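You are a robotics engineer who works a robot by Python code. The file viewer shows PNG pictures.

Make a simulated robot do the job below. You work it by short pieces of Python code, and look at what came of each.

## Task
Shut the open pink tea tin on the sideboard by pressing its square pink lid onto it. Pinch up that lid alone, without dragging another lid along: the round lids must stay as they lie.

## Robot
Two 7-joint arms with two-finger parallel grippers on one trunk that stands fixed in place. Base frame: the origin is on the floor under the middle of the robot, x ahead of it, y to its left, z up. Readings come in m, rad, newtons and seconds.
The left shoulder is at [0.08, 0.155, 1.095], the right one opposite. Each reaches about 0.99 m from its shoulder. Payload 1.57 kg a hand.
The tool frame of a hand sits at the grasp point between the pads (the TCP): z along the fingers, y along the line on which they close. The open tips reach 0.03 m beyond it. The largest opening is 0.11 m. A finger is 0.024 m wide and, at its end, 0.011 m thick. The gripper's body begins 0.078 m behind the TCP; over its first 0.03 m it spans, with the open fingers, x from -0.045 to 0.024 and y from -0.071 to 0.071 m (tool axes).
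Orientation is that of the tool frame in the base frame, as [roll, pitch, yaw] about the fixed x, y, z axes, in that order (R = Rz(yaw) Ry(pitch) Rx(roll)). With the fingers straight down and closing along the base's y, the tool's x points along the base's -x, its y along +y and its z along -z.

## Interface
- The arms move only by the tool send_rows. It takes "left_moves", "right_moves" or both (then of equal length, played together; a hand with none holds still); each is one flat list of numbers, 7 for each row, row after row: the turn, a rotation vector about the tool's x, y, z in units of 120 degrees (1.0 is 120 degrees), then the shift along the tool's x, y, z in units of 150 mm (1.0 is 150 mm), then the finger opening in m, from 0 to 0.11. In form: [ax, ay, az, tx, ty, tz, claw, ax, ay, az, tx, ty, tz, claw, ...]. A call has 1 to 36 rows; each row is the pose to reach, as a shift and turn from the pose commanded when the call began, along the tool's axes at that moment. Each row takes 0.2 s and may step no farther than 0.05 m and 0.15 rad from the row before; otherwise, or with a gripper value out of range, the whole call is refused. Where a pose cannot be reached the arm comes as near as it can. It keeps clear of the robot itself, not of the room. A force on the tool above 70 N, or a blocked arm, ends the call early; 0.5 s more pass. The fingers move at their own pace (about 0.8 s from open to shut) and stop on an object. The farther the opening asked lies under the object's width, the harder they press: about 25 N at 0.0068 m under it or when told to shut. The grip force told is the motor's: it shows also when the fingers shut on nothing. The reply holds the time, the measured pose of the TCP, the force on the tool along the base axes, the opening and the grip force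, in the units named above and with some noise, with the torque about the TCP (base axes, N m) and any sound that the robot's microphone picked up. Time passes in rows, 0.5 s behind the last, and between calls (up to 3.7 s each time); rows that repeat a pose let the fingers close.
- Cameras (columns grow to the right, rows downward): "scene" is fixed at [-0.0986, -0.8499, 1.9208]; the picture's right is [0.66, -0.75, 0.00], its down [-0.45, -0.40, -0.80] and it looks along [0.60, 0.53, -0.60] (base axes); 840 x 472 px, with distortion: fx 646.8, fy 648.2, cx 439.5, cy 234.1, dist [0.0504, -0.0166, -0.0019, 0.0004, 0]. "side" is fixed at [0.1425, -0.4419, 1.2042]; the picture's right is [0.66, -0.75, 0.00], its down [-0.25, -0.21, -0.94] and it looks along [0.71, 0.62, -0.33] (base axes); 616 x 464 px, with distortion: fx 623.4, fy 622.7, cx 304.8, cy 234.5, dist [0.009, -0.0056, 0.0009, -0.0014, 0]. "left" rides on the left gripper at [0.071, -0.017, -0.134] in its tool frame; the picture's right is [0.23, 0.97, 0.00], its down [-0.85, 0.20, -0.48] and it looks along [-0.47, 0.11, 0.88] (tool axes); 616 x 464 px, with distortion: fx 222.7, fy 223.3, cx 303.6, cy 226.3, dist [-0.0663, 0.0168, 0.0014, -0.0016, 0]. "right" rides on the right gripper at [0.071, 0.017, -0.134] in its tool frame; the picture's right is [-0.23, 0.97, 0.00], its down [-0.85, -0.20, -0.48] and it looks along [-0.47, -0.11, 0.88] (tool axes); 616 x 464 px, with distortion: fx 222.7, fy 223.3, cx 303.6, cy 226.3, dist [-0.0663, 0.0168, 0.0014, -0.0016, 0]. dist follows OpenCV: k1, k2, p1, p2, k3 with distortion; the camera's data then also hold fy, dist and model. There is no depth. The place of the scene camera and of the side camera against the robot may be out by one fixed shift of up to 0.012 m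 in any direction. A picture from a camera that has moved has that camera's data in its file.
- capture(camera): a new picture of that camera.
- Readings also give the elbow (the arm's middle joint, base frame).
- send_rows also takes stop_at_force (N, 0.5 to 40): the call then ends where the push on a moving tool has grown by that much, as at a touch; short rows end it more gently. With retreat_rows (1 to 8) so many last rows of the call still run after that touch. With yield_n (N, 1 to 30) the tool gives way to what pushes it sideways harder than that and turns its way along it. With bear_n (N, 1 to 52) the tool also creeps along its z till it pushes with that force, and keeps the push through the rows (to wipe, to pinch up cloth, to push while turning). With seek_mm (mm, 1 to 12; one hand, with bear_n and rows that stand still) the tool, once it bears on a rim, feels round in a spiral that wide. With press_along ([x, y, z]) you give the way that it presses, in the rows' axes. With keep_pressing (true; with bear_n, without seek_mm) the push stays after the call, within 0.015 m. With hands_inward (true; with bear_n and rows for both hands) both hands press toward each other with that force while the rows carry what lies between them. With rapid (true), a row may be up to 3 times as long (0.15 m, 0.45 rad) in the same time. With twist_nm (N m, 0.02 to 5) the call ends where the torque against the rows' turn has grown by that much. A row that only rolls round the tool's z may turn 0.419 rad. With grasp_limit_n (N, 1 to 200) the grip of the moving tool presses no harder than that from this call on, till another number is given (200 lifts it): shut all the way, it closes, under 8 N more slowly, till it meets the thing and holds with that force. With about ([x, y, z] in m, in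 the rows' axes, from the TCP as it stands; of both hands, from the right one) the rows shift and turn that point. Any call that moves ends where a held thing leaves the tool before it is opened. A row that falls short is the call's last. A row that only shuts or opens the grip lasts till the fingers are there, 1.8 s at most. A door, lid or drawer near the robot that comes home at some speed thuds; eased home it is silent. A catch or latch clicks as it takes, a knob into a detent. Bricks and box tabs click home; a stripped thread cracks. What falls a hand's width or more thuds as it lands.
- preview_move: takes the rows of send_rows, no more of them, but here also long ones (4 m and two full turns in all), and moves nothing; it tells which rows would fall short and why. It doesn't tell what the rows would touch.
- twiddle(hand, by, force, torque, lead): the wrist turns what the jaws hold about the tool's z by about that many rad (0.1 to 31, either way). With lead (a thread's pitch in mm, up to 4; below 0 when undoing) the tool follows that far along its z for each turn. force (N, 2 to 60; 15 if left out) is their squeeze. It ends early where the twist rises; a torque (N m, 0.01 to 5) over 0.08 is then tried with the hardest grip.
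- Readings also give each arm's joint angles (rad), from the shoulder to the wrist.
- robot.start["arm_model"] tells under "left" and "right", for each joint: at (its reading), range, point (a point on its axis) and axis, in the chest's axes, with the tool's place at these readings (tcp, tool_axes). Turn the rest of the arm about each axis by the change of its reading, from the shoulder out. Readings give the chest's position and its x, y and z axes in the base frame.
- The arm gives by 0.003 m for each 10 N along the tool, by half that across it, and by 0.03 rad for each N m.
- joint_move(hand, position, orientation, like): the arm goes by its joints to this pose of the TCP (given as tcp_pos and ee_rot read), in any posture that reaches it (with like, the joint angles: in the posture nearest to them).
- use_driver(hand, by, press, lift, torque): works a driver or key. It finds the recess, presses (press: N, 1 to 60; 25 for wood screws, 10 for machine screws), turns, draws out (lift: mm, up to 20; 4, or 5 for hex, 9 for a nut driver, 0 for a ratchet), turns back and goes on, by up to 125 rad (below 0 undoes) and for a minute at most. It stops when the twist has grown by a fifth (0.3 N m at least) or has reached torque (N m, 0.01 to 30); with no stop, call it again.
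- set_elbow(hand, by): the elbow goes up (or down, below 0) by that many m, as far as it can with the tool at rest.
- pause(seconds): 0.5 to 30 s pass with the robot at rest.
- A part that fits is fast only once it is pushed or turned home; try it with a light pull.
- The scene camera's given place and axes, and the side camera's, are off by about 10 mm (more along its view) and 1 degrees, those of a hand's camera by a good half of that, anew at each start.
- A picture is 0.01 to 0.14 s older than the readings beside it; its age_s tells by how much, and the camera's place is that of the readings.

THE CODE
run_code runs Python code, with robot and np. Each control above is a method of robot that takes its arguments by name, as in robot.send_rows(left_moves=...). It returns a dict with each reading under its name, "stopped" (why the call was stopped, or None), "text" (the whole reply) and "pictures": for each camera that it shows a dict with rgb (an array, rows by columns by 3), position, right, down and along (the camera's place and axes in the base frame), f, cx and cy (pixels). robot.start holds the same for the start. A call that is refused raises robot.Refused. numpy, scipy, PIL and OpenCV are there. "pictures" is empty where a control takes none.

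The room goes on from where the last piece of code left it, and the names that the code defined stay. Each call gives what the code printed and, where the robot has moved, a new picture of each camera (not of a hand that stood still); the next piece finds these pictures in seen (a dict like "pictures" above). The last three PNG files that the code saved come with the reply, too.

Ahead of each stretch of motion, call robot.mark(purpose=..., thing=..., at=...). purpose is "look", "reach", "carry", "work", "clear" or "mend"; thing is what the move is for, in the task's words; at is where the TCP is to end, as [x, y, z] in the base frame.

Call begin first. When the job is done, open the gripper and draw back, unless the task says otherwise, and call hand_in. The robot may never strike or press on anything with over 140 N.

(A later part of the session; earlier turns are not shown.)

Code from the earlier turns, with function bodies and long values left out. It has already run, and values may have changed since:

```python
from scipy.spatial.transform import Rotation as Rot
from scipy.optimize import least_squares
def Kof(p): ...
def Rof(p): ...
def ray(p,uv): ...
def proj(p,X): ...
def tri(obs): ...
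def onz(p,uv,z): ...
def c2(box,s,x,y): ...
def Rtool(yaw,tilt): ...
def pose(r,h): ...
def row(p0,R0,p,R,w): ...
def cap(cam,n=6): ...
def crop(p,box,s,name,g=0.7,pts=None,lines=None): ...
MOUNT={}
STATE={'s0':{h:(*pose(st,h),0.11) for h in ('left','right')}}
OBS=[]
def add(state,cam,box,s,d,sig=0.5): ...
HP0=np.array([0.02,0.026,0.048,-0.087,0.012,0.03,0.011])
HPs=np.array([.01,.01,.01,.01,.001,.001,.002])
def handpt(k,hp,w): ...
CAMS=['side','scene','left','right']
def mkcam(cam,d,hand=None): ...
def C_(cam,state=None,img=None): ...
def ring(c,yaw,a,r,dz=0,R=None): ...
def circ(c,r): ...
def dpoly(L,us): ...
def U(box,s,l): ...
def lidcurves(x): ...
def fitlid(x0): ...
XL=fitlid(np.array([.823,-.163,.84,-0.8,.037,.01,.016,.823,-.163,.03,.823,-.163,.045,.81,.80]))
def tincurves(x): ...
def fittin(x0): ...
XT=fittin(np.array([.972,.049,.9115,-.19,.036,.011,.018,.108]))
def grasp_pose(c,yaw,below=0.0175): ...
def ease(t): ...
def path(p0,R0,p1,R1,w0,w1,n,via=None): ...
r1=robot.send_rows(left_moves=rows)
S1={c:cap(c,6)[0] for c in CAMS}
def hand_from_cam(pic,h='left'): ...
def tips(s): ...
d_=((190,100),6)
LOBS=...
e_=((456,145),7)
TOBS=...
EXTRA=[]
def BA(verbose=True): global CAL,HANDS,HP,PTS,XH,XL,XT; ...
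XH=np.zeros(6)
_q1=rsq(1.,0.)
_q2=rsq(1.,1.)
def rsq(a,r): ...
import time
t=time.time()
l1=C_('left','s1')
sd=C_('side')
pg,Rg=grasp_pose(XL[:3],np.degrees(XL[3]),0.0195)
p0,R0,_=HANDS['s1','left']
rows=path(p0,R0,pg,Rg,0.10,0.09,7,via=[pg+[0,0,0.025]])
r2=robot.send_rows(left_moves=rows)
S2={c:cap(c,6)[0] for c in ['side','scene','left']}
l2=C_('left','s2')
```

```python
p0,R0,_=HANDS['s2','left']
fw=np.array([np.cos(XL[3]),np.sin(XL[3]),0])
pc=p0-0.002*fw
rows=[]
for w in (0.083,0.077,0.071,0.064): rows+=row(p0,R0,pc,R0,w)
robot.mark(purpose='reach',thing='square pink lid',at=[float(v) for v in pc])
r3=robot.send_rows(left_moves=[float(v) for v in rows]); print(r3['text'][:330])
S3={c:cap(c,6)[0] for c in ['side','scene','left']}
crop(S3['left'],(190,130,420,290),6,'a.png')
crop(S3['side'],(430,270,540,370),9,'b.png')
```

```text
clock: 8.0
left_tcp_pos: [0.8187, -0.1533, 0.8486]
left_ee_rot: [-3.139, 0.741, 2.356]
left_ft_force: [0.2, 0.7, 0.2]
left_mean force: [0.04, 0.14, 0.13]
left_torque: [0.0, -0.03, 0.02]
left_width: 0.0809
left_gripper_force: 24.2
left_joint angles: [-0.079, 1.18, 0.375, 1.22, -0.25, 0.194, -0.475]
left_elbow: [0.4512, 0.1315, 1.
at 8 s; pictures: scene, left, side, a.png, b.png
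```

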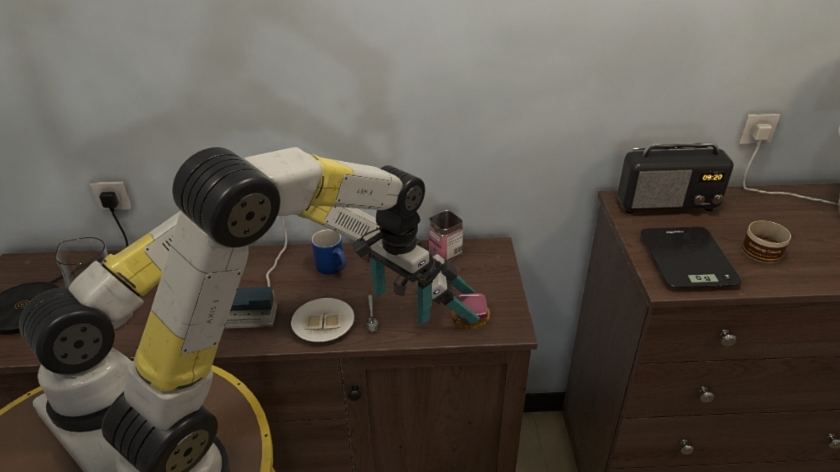

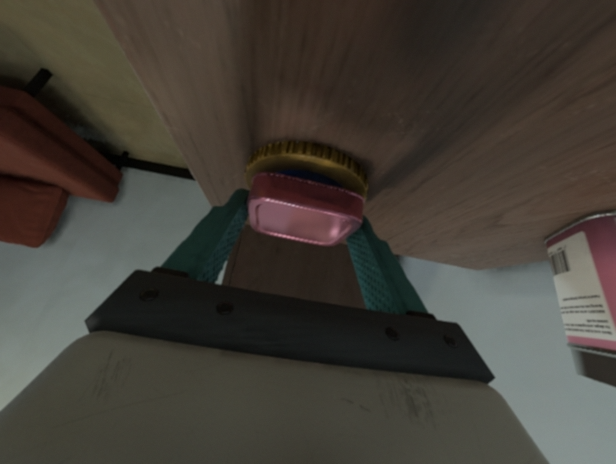

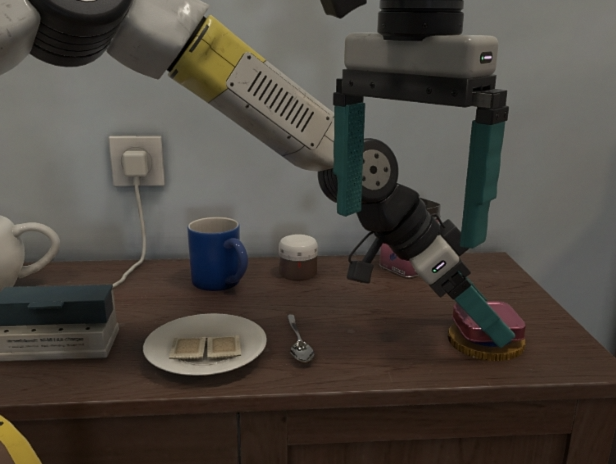

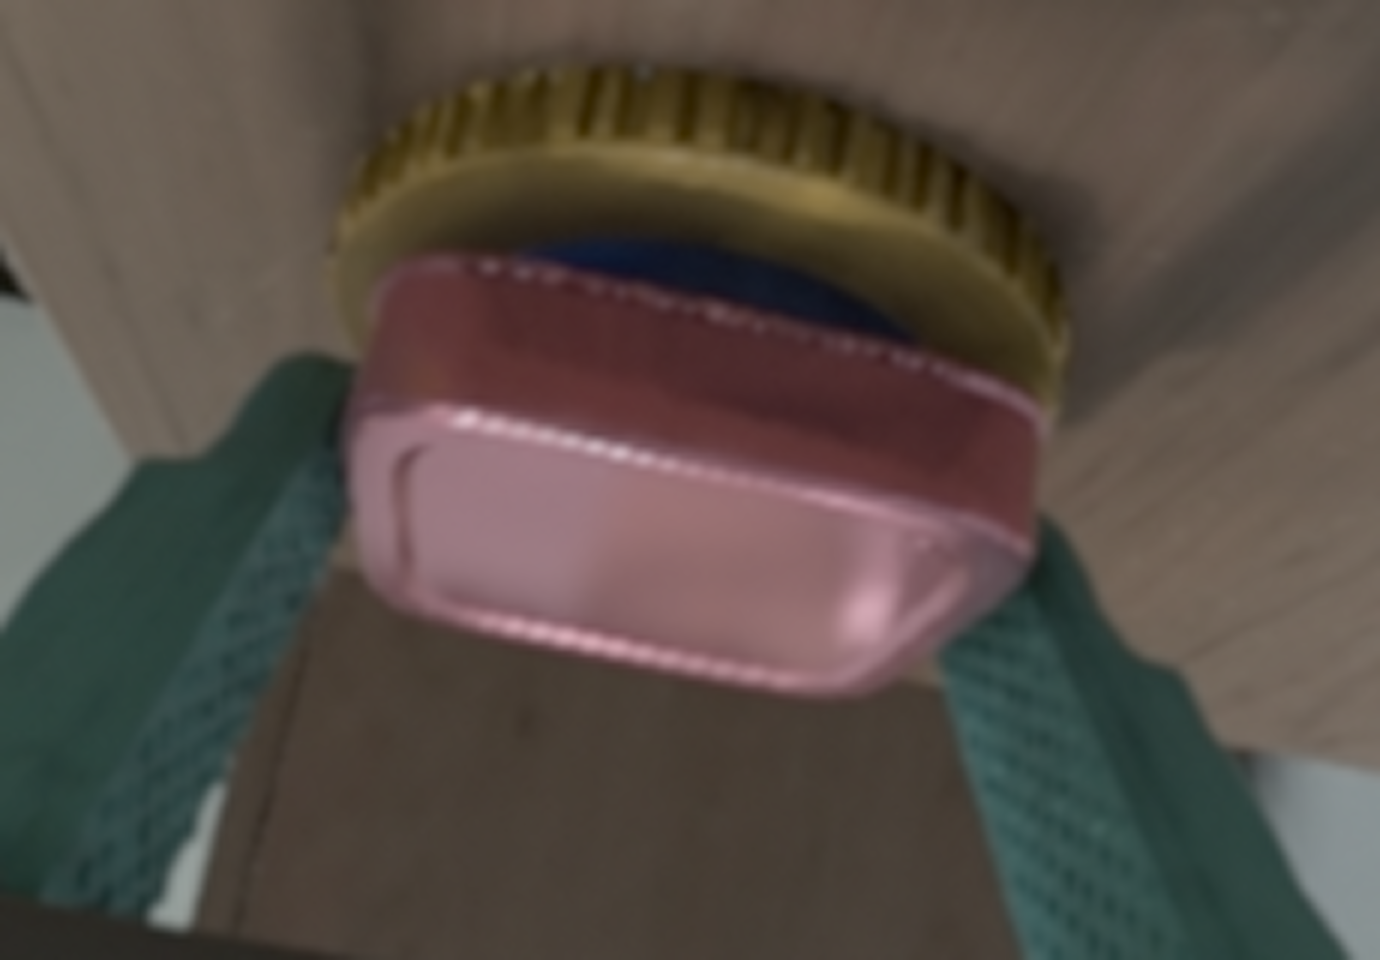

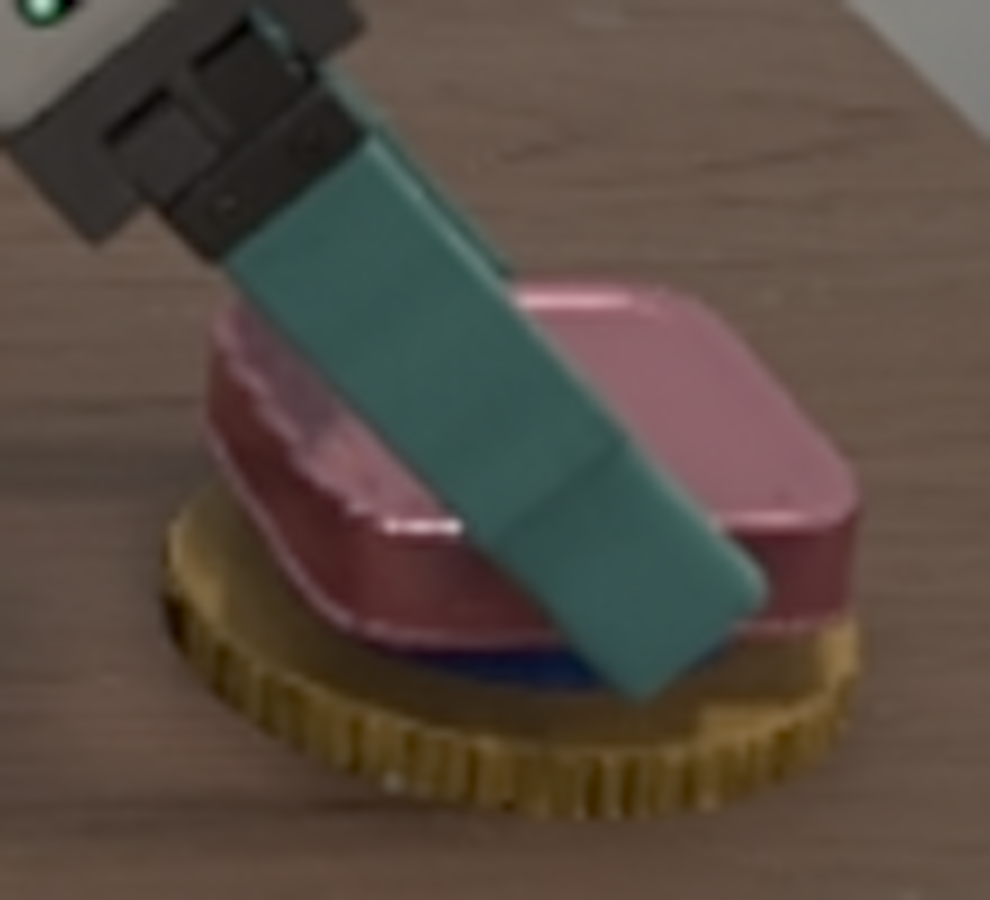

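```python
def hand_est(r,pic):
    pa,Ra=pose(r,'left'); pb,Rb=hand_from_cam(pic)
    return (pa+pb)/2,Rot.from_matrix([Ra,Rb]).mean().as_matrix(),r['left_width']
STATE['s2']={'left':hand_est(r2,S2['left'])}
STATE['s3']={'left':hand_est(r3,S3['left'])}; HANDS['s3','left']=STATE['s3']['left']
p0,R0,_=HANDS['s3','left']
pu=p0+[0,0,0.05]
robot.mark(purpose='carry',thing='square pink lid',at=[float(v) for v in pu])
r4=robot.send_rows(left_moves=path(p0,R0,pu,R0,0.064,0.064,6)); print(r4['text'][:330])
S4={c:cap(c,6)[0] for c in ['side','scene','left']}
STATE['s4']={'left':hand_est(r4,S4['left'])}; HANDS['s4','left']=STATE['s4']['left']
l4=C_('left','s4')
crop(S4['left'],(190,130,420,290),6,'a.png',pts=proj(l4,tips('s4')))
crop(S4['side'],(430,240,540,370),9,'b.png')
crop(S4['scene'],(430,255,510,340),12,'c.png')
```

```text
clock: 9.7
left_tcp_pos: [0.8195, -0.1535, 0.901]
left_ee_rot: [-3.139, 0.741, 2.356]
left_ft_force: [0.1, -0.4, -0.9]
left_torque: [0.0, 0.01, -0.01]
left_width: 0.0809
left_gripper_force: 24.5
left_joint angles: [-0.091, 1.093, 0.377, 1.239, -0.236, 0.255, -0.452]
left_elbow: [0.4407, 0.1303, 1.2491]
right_tcp_pos: [0.5621, -0
at 10 s; pictures: scene, left, side, a.png, b.png, c.png
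```

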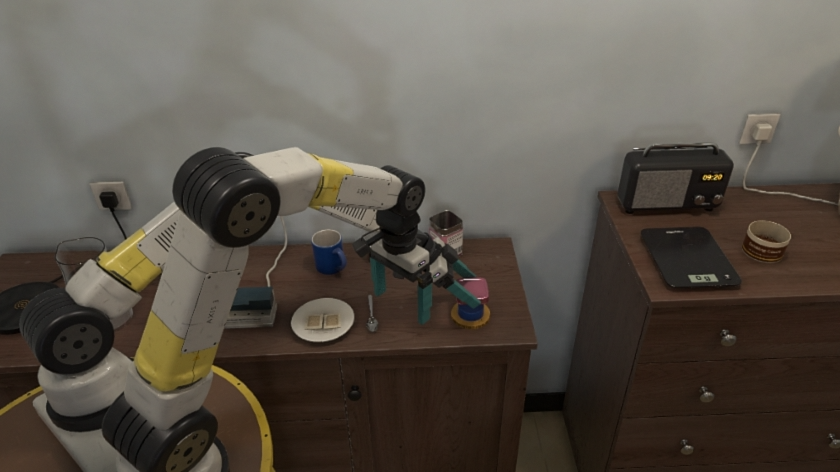

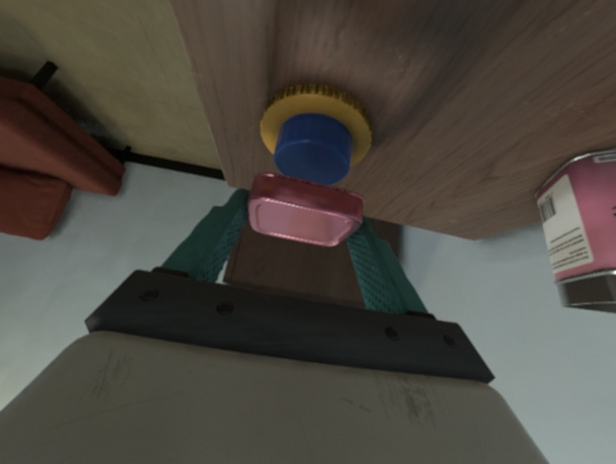

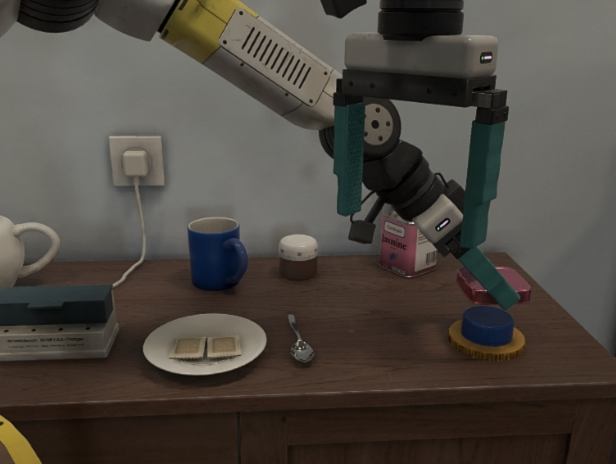

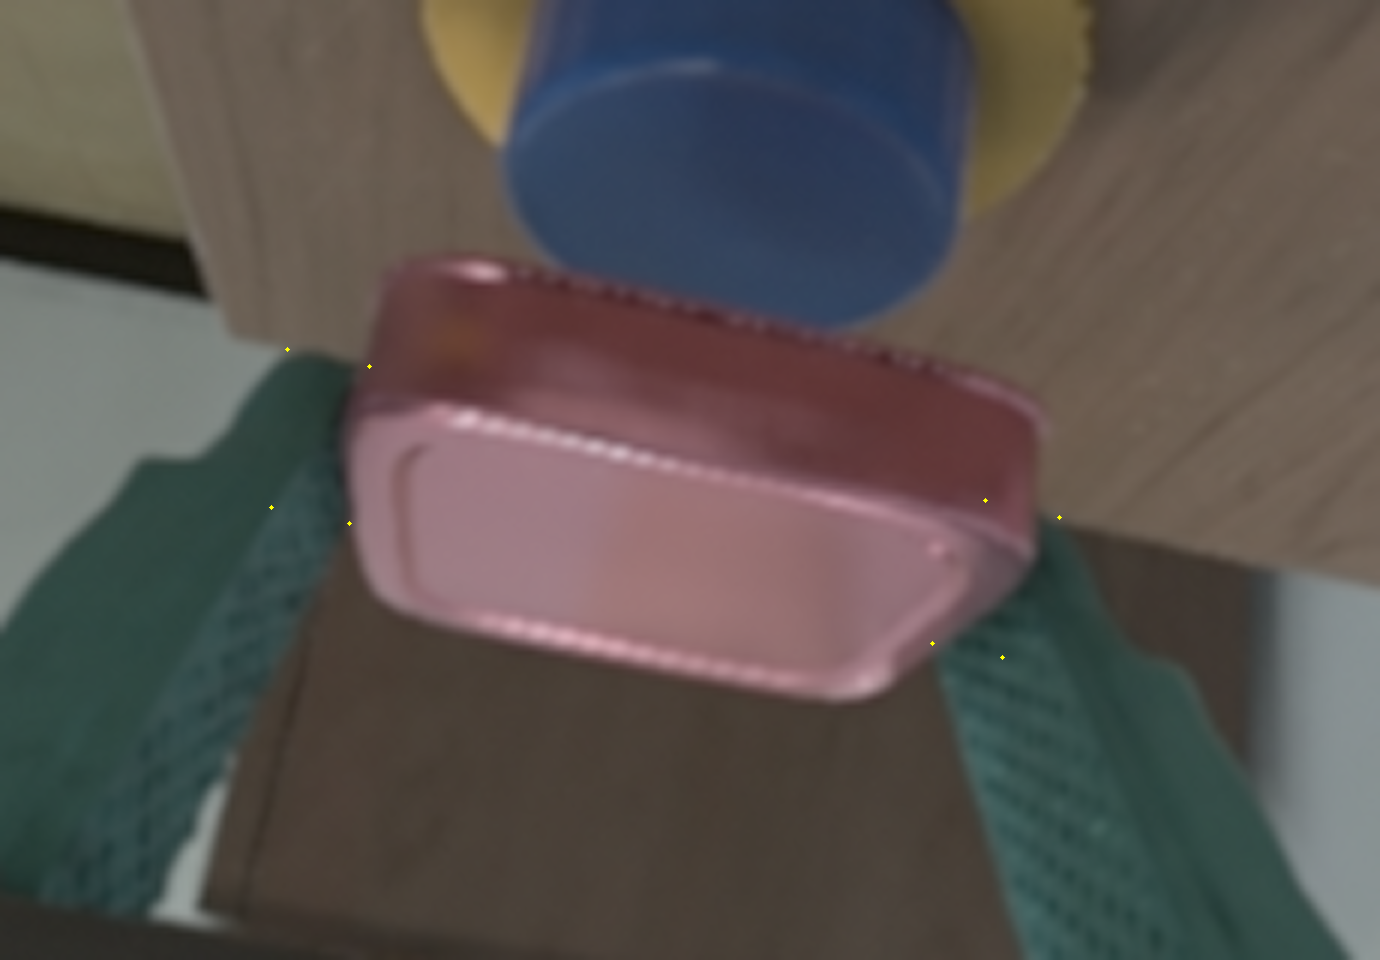

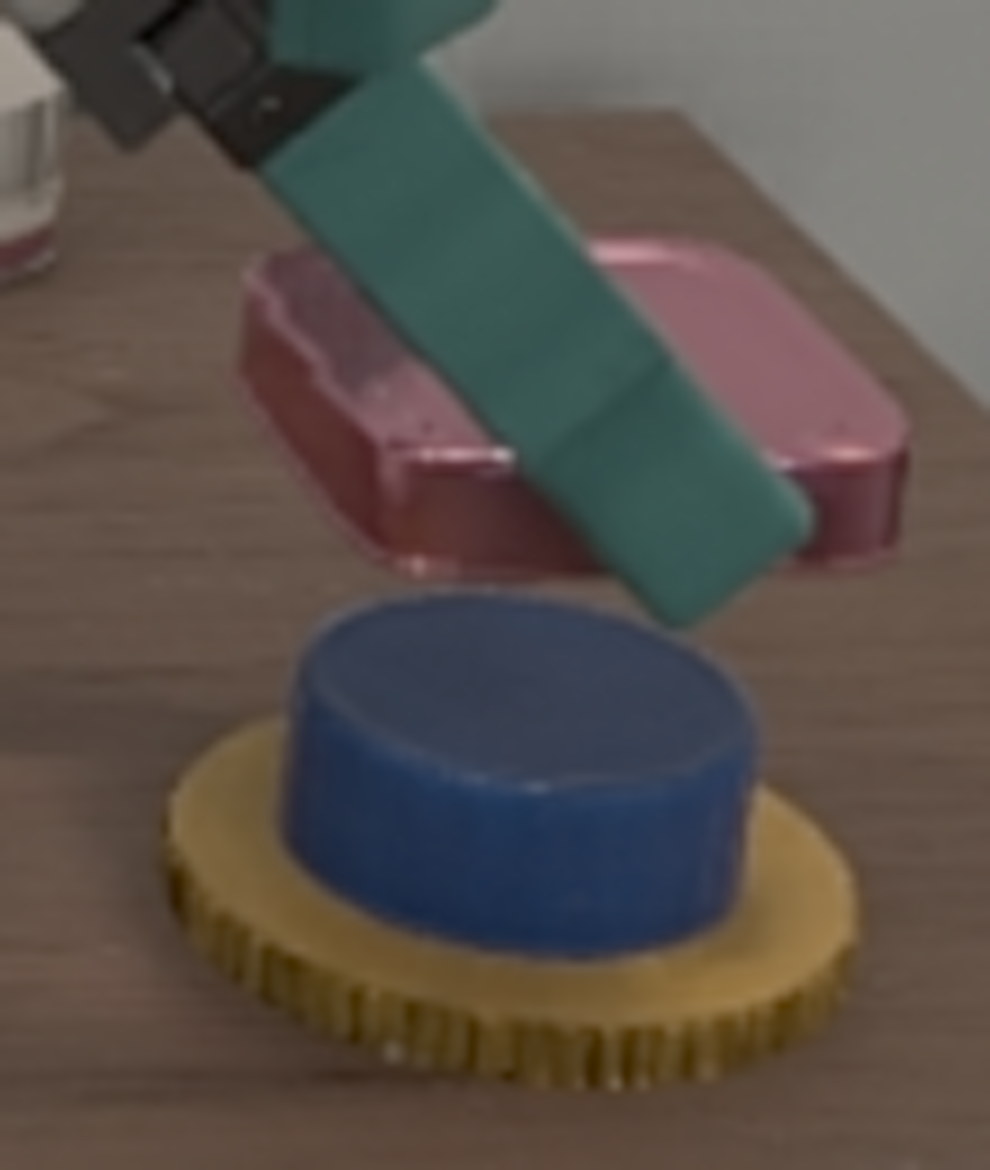

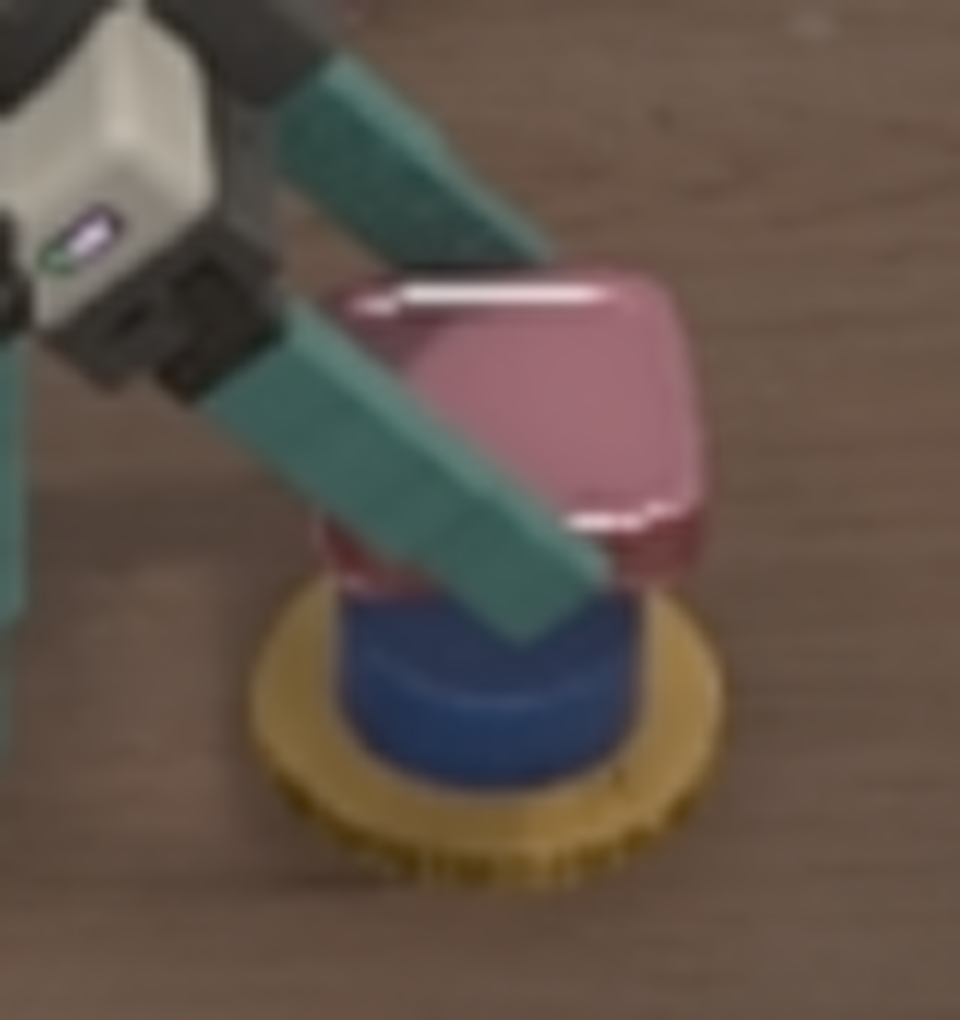

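```python
p3,R3,_=HANDS['s3','left']
LID_t=R3.T@(XL[:3]-p3); LID_R=R3.T@Rot.from_euler('z',XL[3]).as_matrix(); print(LID_t)
def heldpose(hand,xh):
    p,R=hand[:2]; Rl=R@LID_R
    return p+R@LID_t+Rl@xh[3:],Rl@Rot.from_rotvec(xh[:3]).as_matrix()
def heldcurves(hand,xh,xl):
    c,Rl=heldpose(hand,xh)
    return dict(top=ring(c,0,xl[4],xl[5],0,Rl),bot=ring(c,0,xl[4]+.0005,xl[5],-xl[6],Rl))
def hand_for(c,yaw):
    ct,Rt=heldpose((np.zeros(3),np.eye(3)),XH)
    R=Rot.from_euler('z',yaw).as_matrix()@Rt.T
    return np.array(c)-R@ct,R
ph,Rh=hand_for(XT[:3]+[0,0,XL[6]+0.016],XT[3]); print(ph)
p0,R0,_=HANDS['s4','left']
rows=path(p0,R0,ph,Rh,0.064,0.064,14,via=[p0+[0.01,0.01,0.09],ph+[-0.03,-0.04,0.035]])
pv=robot.preview_move(left_moves=rows)['text'];print(pv)
if 'every row' in pv:
    robot.mark(purpose='carry',thing='square pink lid',at=[float(v) for v in ph])
    r5=robot.send_rows(left_moves=rows); print(r5['text'][:330])
    S5={c:cap(c,8)[0] for c in ['side','scene','left']}
    STATE['s5']={'left':hand_est(r5,S5['left'])}; HANDS['s5','left']=STATE['s5']['left']
    crop(S5['left'],(210,60,420,260),6,'a.png')
    crop(S5['side'],(355,150,455,250),11,'b.png')
    crop(S5['scene'],(410,180,485,265),13,'c.png')
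```

```text
[-0.0024 -0.0008  0.0148]
[0.9597 0.0503 0.9559]
every row is in reach
clock: 13.2
left_tcp_pos: [0.9589, 0.0485, 0.9542]
left_ee_rot: [-3.139, 0.739, 2.933]
left_ft_force: [-0.7, -0.2, 0.3]
left_torque: [0.0, 0.0, -0.01]
left_width: 0.0809
left_gripper_force: 24.4
left_joint angles: [-0.096, 1.194, 0.033, 0.716, -0.147, 0.517, -0.073]
left_elbow: [0.4579, 0.134, 1.2102]
right_tcp_pos: [0.562, -0.1
at 13 s; pictures: scene, left, side, a.png, b.png, c.png
```

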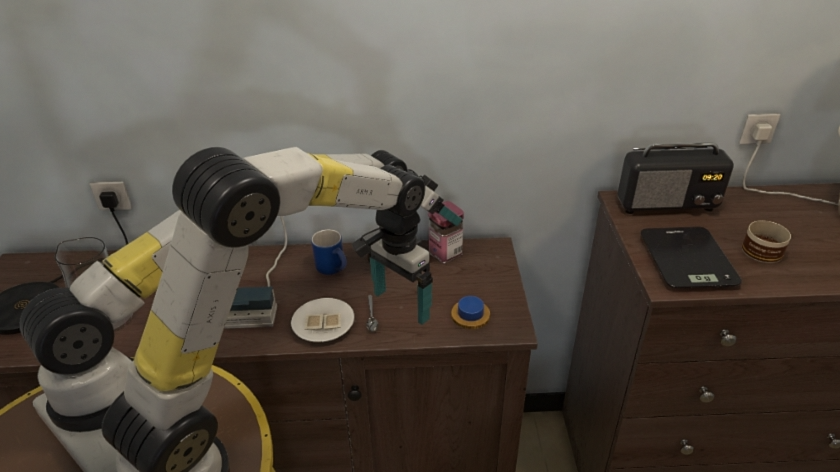

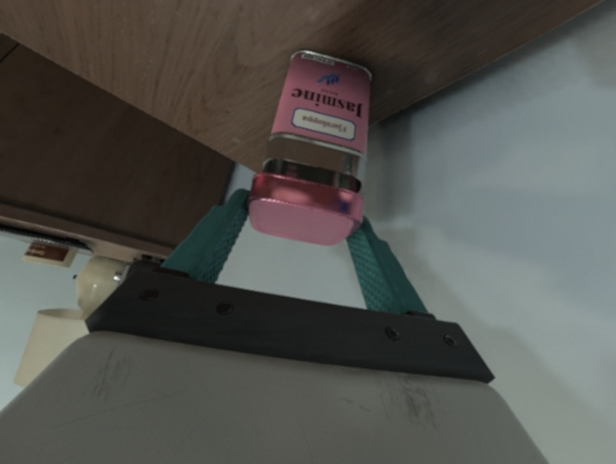

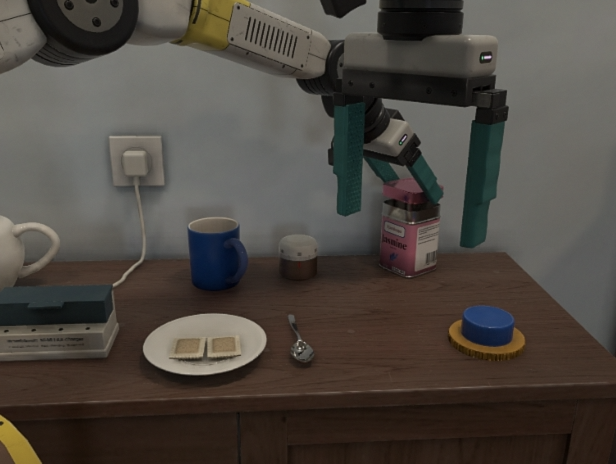

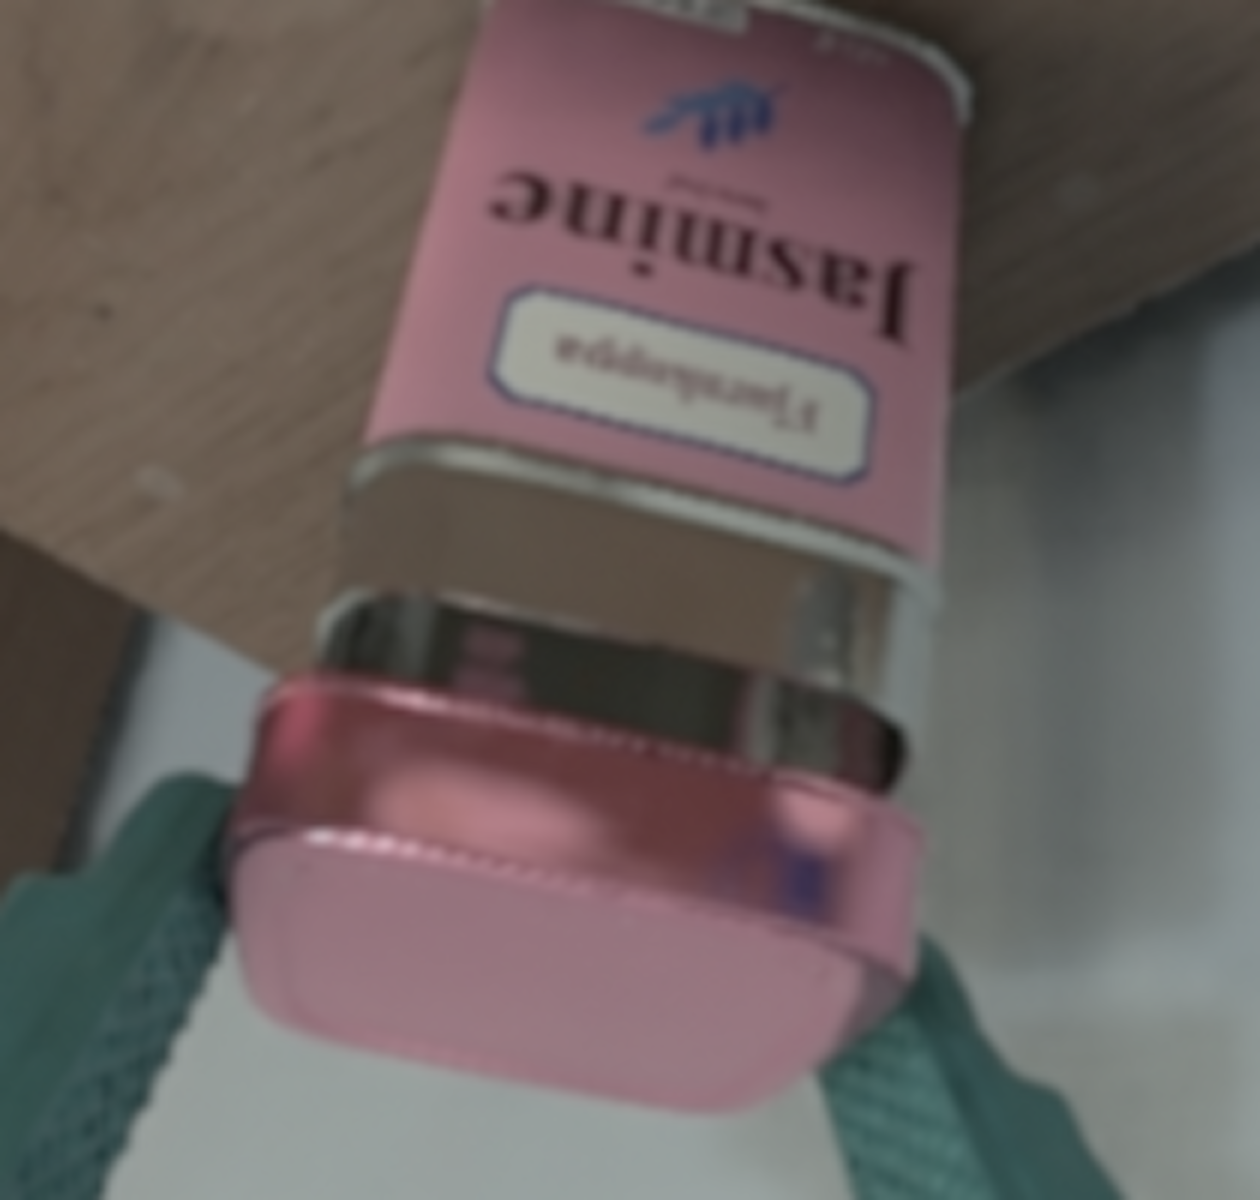

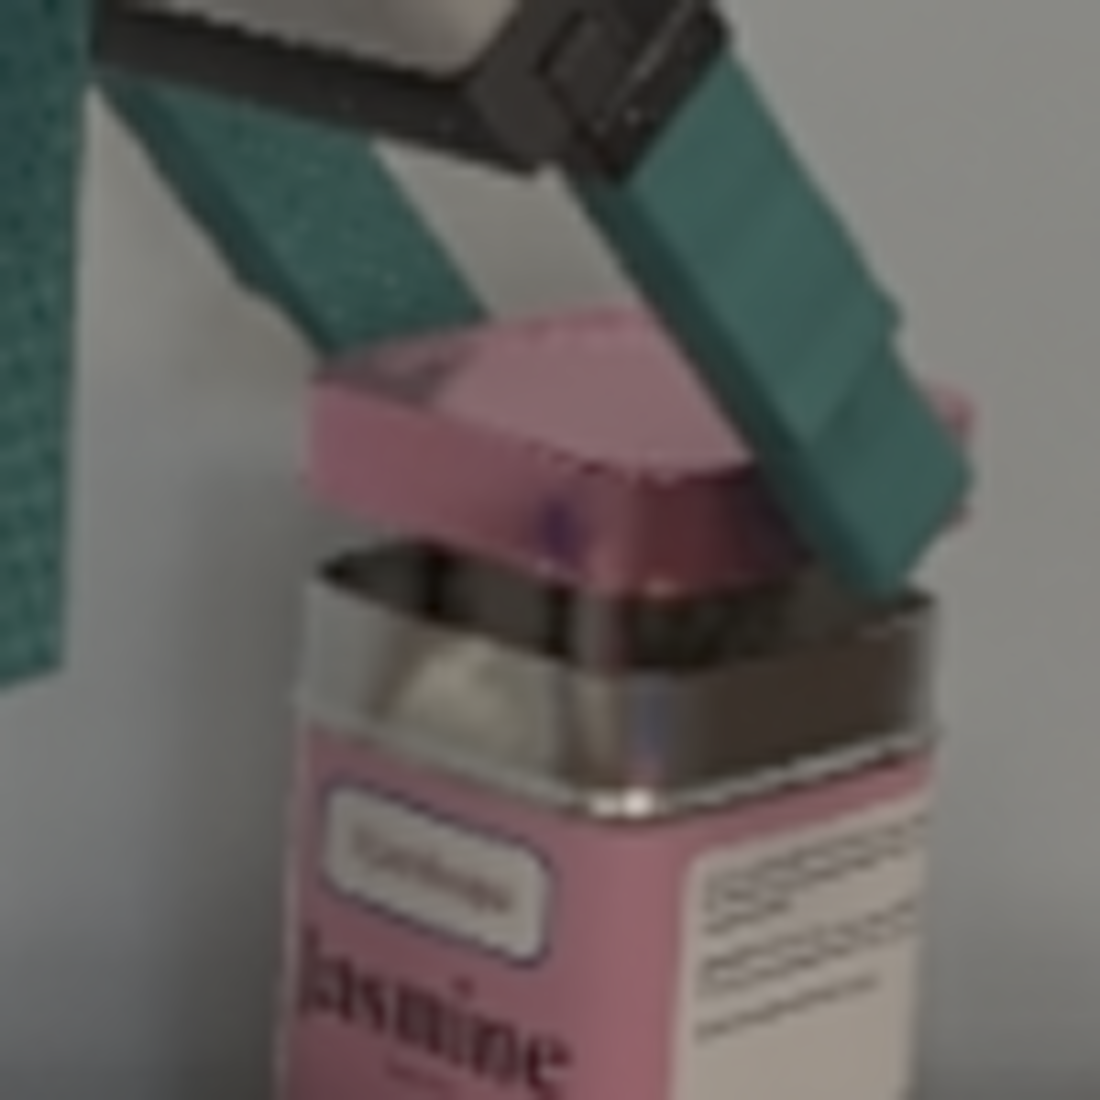

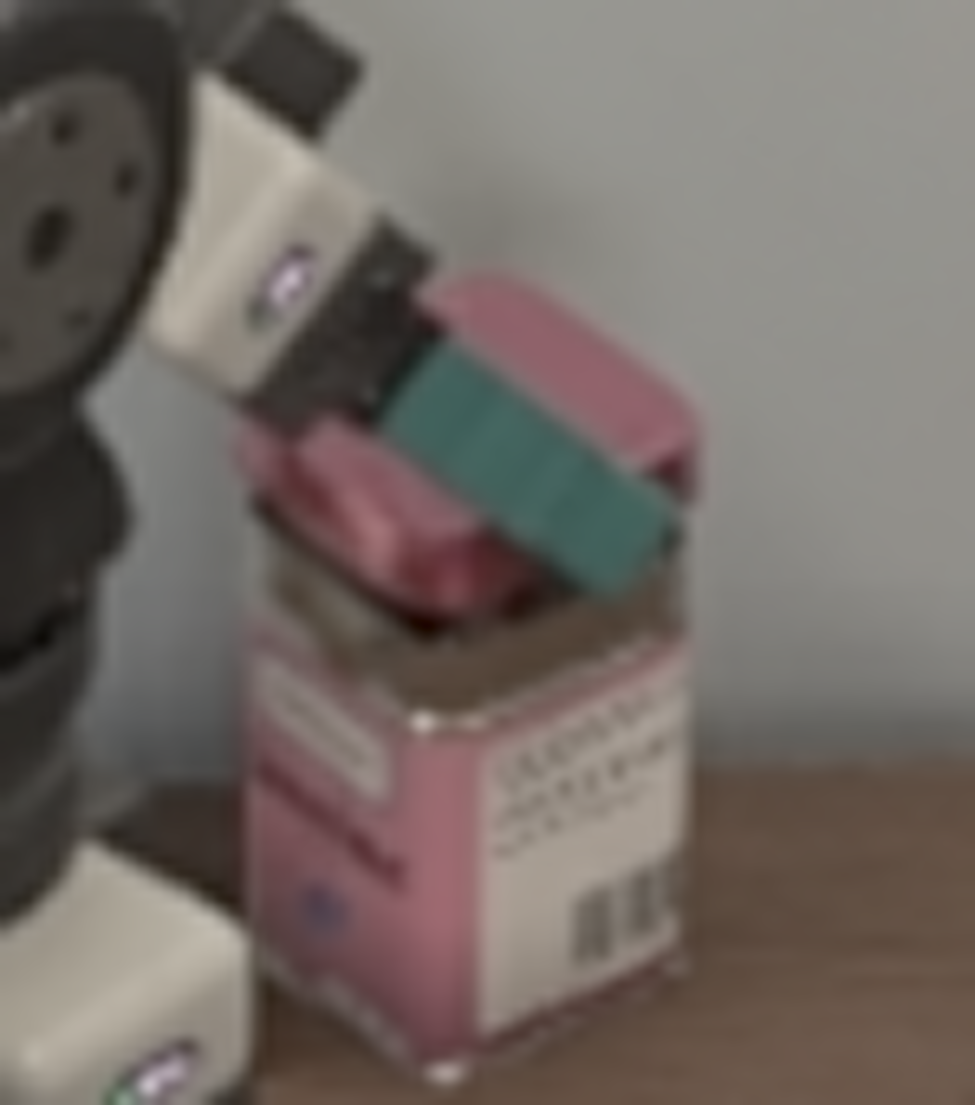

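```python
a_=((210,60),6); b_=((355,150),11); c_=((410,180),13)
EXTRA[:]=[('left','s5','top',U(*a_,[(250,840),(320,826),(450,848),(600,880),(750,913),(850,945),(905,985),(860,1030),(790,1088),(720,1113),(600,1097),(450,1067),(320,1040),(255,1000),(232,900)])),
('left','s5','bot',U(*a_,[(268,695),(320,672),(400,682),(550,715),(700,750),(830,780),(890,800),(922,830)])),
('side','s5','top',U(*b_,[(312,378),(400,342),(500,320),(600,306),(400,412),(500,443),(600,470),(680,476),(740,464),(940,385),(972,402)])),
('side','s5','bot',U(*b_,[(310,492),(400,530),(500,563),(580,590),(650,598),(730,587),(790,571),(960,522)])),
('scene','s5','top',U(*c_,[(440,287),(500,272),(570,312),(650,372),(703,425),(660,460),(450,540),(340,485),(240,430)])),
('scene','s5','bot',U(*c_,[(250,485),(320,548),(400,605),(450,614),(510,592),(697,495)])),
('side','s4','top',U((430,240),9,[(250,275),(285,242),(620,238),(700,238),(770,275),(850,355),(908,425),(880,458),(810,466),(470,468),(400,455),(320,370)])),
('side','s4','bot',U((430,240),9,[(238,365),(290,455),(360,545),(420,578),(550,580),(820,573),(880,563)]))]
TOBS+=[('left','s5','rim',U(*a_,[(318,635),(345,598),(400,586),(480,597),(600,626),(700,652),(800,678),(870,700),(915,745)])),
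('left','s5','bead',U(*a_,[(358,478),(400,453),(480,459),(600,484),(700,508),(800,535),(880,560),(935,595)])),
('left','s5','foot',U(*a_,[(800,5),(880,28),(940,60),(966,100)]))]
add('s5','left',*a_,dict(idot=(642,268)),0.5)
add('s5','side',*b_,{('left','to',1,-1):(893,600),('left','to',-1,-1):(978,487)},0.9)
add('s5','scene',*c_,{('left','to',1,-1):(615,603),('left','to',-1,-1):(682,522)},0.9)
add('s4','side',(430,240),9,{('left','to',1,-1):(682,633),('left','to',-1,-1):(820,525)},0.9)
# the lid as it lay, seen from the hand just before and after closing
f_=((190,130),6)
LOBS+=[('left','s3','top',U(*f_,[(370,418),(440,404),(570,428),(720,458),(870,492),(970,523),(1028,560),(980,608),(910,668),(840,695),(720,680),(570,650),(440,622),(375,582),(350,480)])),
('left','s3','bot',U(*f_,[(388,274),(440,252),(520,260),(670,294),(820,328),(950,358),(1010,380),(1044,412)]))]
for s in ('s2',): STATE.pop(s,None)
BA()
def rel(s):
    c,Rl=heldpose(HANDS[s,'left'],XH); Rt=Rot.from_euler('z',XT[3]).as_matrix()
    print('lid mouth in tin axes',Rt.T@(c-Rl[:,2]*XL[6]-XT[:3]),'turn deg',np.degrees(Rot.from_matrix(Rt.T@Rl).as_rotvec()))
rel('s5')
def show(s,S):
    for cam,box,sc_,nm in (('left',(210,40,420,260),5,'a.png'),('side',(365,165,455,285),9,'b.png'),('scene',(415,190,480,270),12,'c.png')):
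        c=C_(cam,s); crop(S[cam],box,sc_,nm,lines=[proj(c,v) for v in list(tincurves(XT).values())+list(heldcurves(HANDS[s,'left'],XH,XL).values())])
show('s5',S5)
```

```text
cost 95.16412009191016 585
{'side': array([-0.0114,  0.0054, -0.0036, -0.0104, -0.0074,  0.0004]), 'scene': array([ 0.0057,  0.0038, -0.0046, -0.0012, -0.0178, -0.0074]), 'left': array([ 0.0007, -0.0023,  0.    ,  0.0025,  0.0015,  0.0017]), 'right': array([ 0.0008,  0.0011,  0.007 , -0.0006, -0.0015, -0.0023])}
[ 0.0229  0.025   0.0455 -0.0871  0.0112  0.0288  0.0105]
[[-0.0002 -0.0007 -0.001   0.0013 -0.001  -0.0006]
 [-0.0022 -0.0006  0.0002  0.0001  0.0007  0.001 ]
 [ 0.0016  0.001  -0.0013  0.0005  0.0001 -0.0002]
 [-0.0003  0.0008  0.0005 -0.0009  0.0003  0.0003]
 [-0.0009  0.0002  0.0004 -0.0001  0.0003 -0.0001]
 [ 0.0006 -0.0005 -0.0008 -0.0006 -0.0002 -0.0004]]
[ 0.8267 -0.1621  0.8402 -0.7871  0.0379  0.0156  0.0168  0.8274 -0.1623
  0.0315  0.827  -0.1623  0.0477  0.8121  0.8024]
-45.09987189976043
[ 0.9726  0.0476  0.9141 -0.2115  0.0357  0.0134  0.0182  0.1092]
-12.119242502961667
[ 0.0065  0.0045  0.0105  0.0016  0.0011 -0.0004]
('s0', 'scene', 'cb1') [-1.8 -0.1]
('side', None, 'top') [ 0.6  0.6  0.7  1.2  0.2  0.  -0.2  0.7  0.5  0.3  0.2  0.8 -0.4 -0.2
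 -0.1  0.5]
('scene', None, 'ytop') [0.5 1.1 1.1 0.2 0.5 0.5 0.3]
('left', 's1', 'ytop') [ 0.2  0.5 -1.6 -0.6  1.   0.3 -0.9  0.2 -0.3]
('left', 's1', 'ybot') [-1.7 -0.6  0.4  0.5 -0.4 -0.8]
('left', 's3', 'top') [-1.1  0.1  0.1  0.5  0.3 -0.7 -0.1 -1.2 -0.3  0.3  0.4  0.4  0.4 -0.7
 -0.2]
('left', 's5', 'top') [-1.5 -0.2  0.2  0.4  0.5 -0.6 -0.6 -1.1 -0.5 -0.1  0.1  0.2  0.5 -0.3
 -0.4]
('scene', 's5', 'top') [-0.2  0.4 -0.1 -0.2  0.4  0.1  0.2  0.   1.4]
lid mouth in tin axes [-0.0009 -0.0014  0.0136] turn deg [0.3024 0.3532 0.4853]
at 13 s; pictures: a.png, b.png, c.png
```

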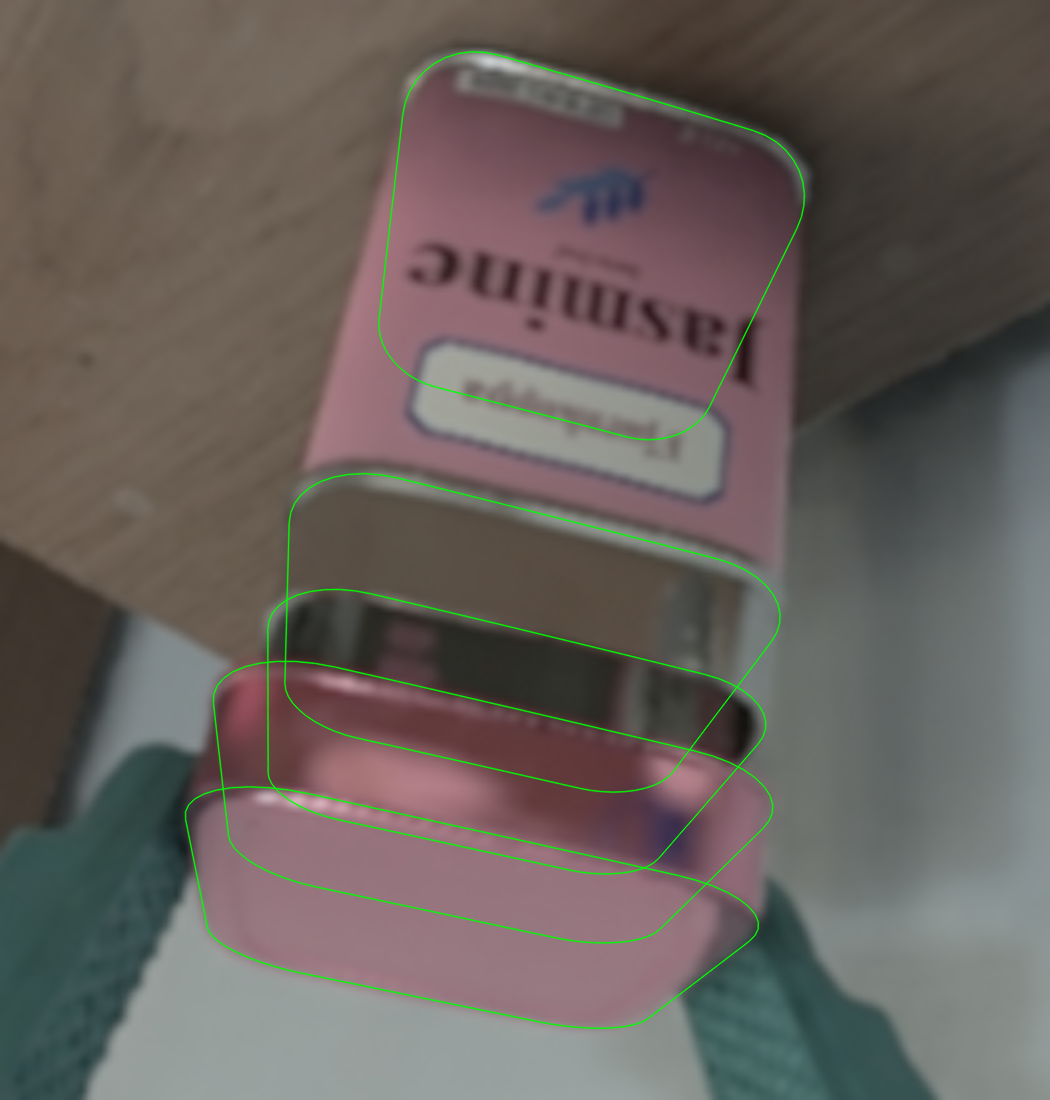

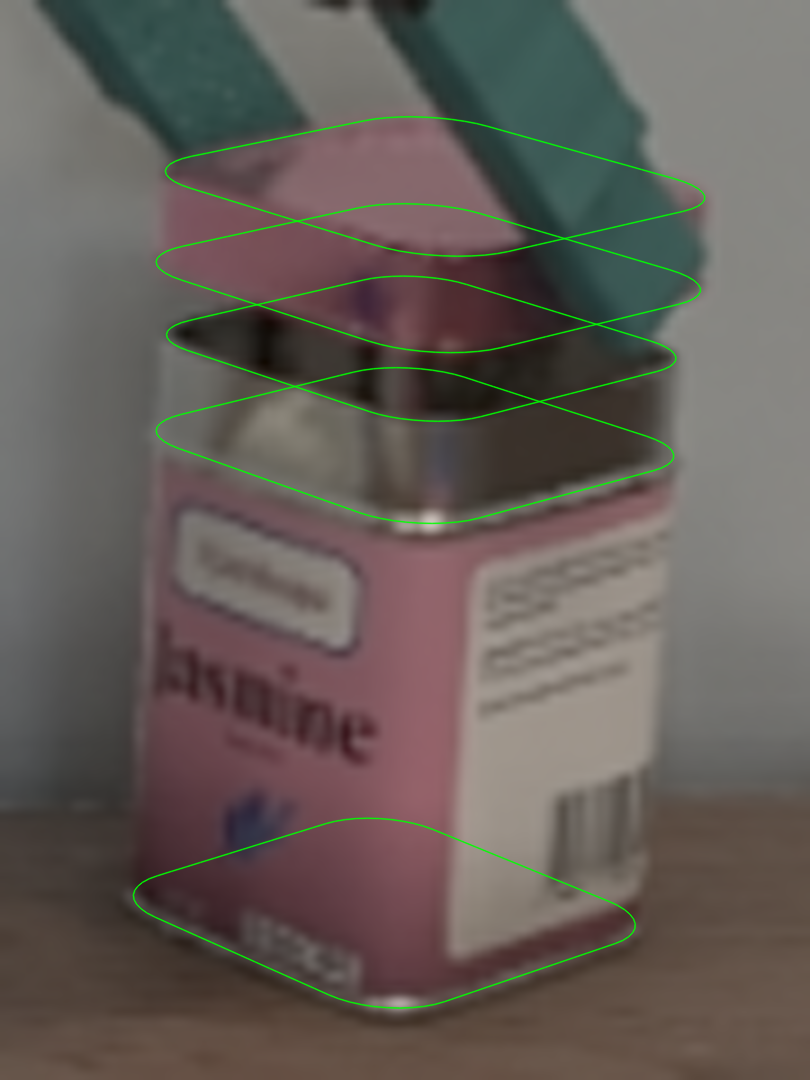

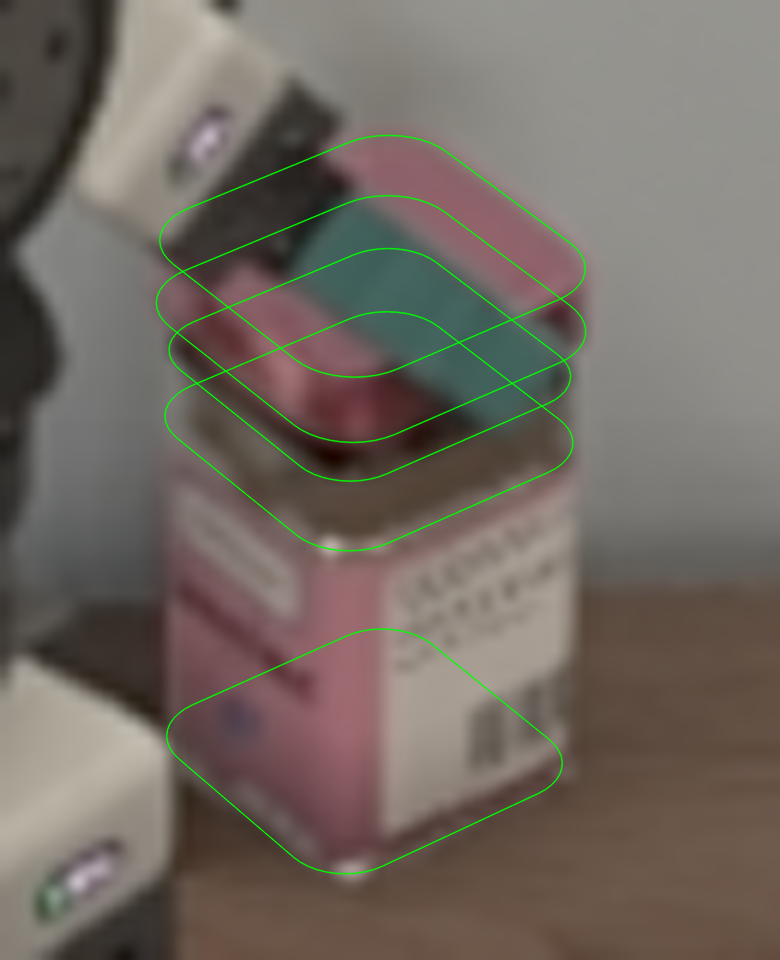

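```python
p0,R0,_=HANDS['s5','left']
rows=[]
for gap in [0.011,0.008,0.005,0.003,0.001,-0.001,-0.003,-0.005,-0.007,-0.009,-0.011,-0.013,-0.015]:
    p,R=hand_for(XT[:3]+[0,0,XL[6]+gap],XT[3]); rows+=row(p0,R0,p,R,0.064)
robot.mark(purpose='carry',thing='square pink lid onto the tea tin',at=[float(v) for v in p])
r6=robot.send_rows(left_moves=[float(v) for v in rows],stop_at_force=6); print(p,r6['text'])
def snap(s,r):
    S={c:cap(c,8)[0] for c in ['side','scene','left']}
    HANDS[s,'left']=hand_est(r,S['left']); rel(s)
    crop(S['left'],(210,60,420,260),5,'a.png')
    crop(S['side'],(365,165,455,285),9,'b.png')
    crop(S['scene'],(415,190,480,270),12,'c.png')
    return S
S6=snap('s6',r6)
```

```text
[0.9596 0.0503 0.9256] clock: 16.0
left_tcp_pos: [0.962, 0.0508, 0.9266]
left_ee_rot: [-3.13, 0.744, 2.929]
left_ft_force: [-1.0, -0.4, 1.5]
left_torque: [0.02, 0.0, -0.02]
left_width: 0.0809
left_gripper_force: 24.5
left_joint angles: [-0.075, 1.229, 0.052, 0.721, -0.143, 0.468, -0.101]
left_elbow: [0.4599, 0.138, 1.1947]
right_tcp_pos: [0.5619, -0.1917, 1.0634]
right_ee_rot: [3.142, -0.001, 3.14]
right_ft_force: [0.2, 0.5, 0.6]
right_torque: [-0.01, 0.02, 0.0]
right_width: 0.11
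right_gripper_force: 0.1
right_joint angles: [-0.101, 0.319, -0.131, 1.791, -0.14, 1.033, 0.049]
right_elbow: [0.2405, -0.2031, 1.4528]
left joints allow a turn about the tool's z of: [3.316, -3.491]
chest position: [0.0844, -0.0005, 1.0951]
chest axes: [[1.0, -0.0001, -0.0039], [0.0001, 1.0, 0.0003], [0.0039, -0.0003, 1.0]]
lid mouth in tin axes [ 0.002   0.0005 -0.0134] turn deg [-0.0002  0.0139 -0.1367]
at 16 s; pictures: scene, left, side, a.png, b.png, c.png
```

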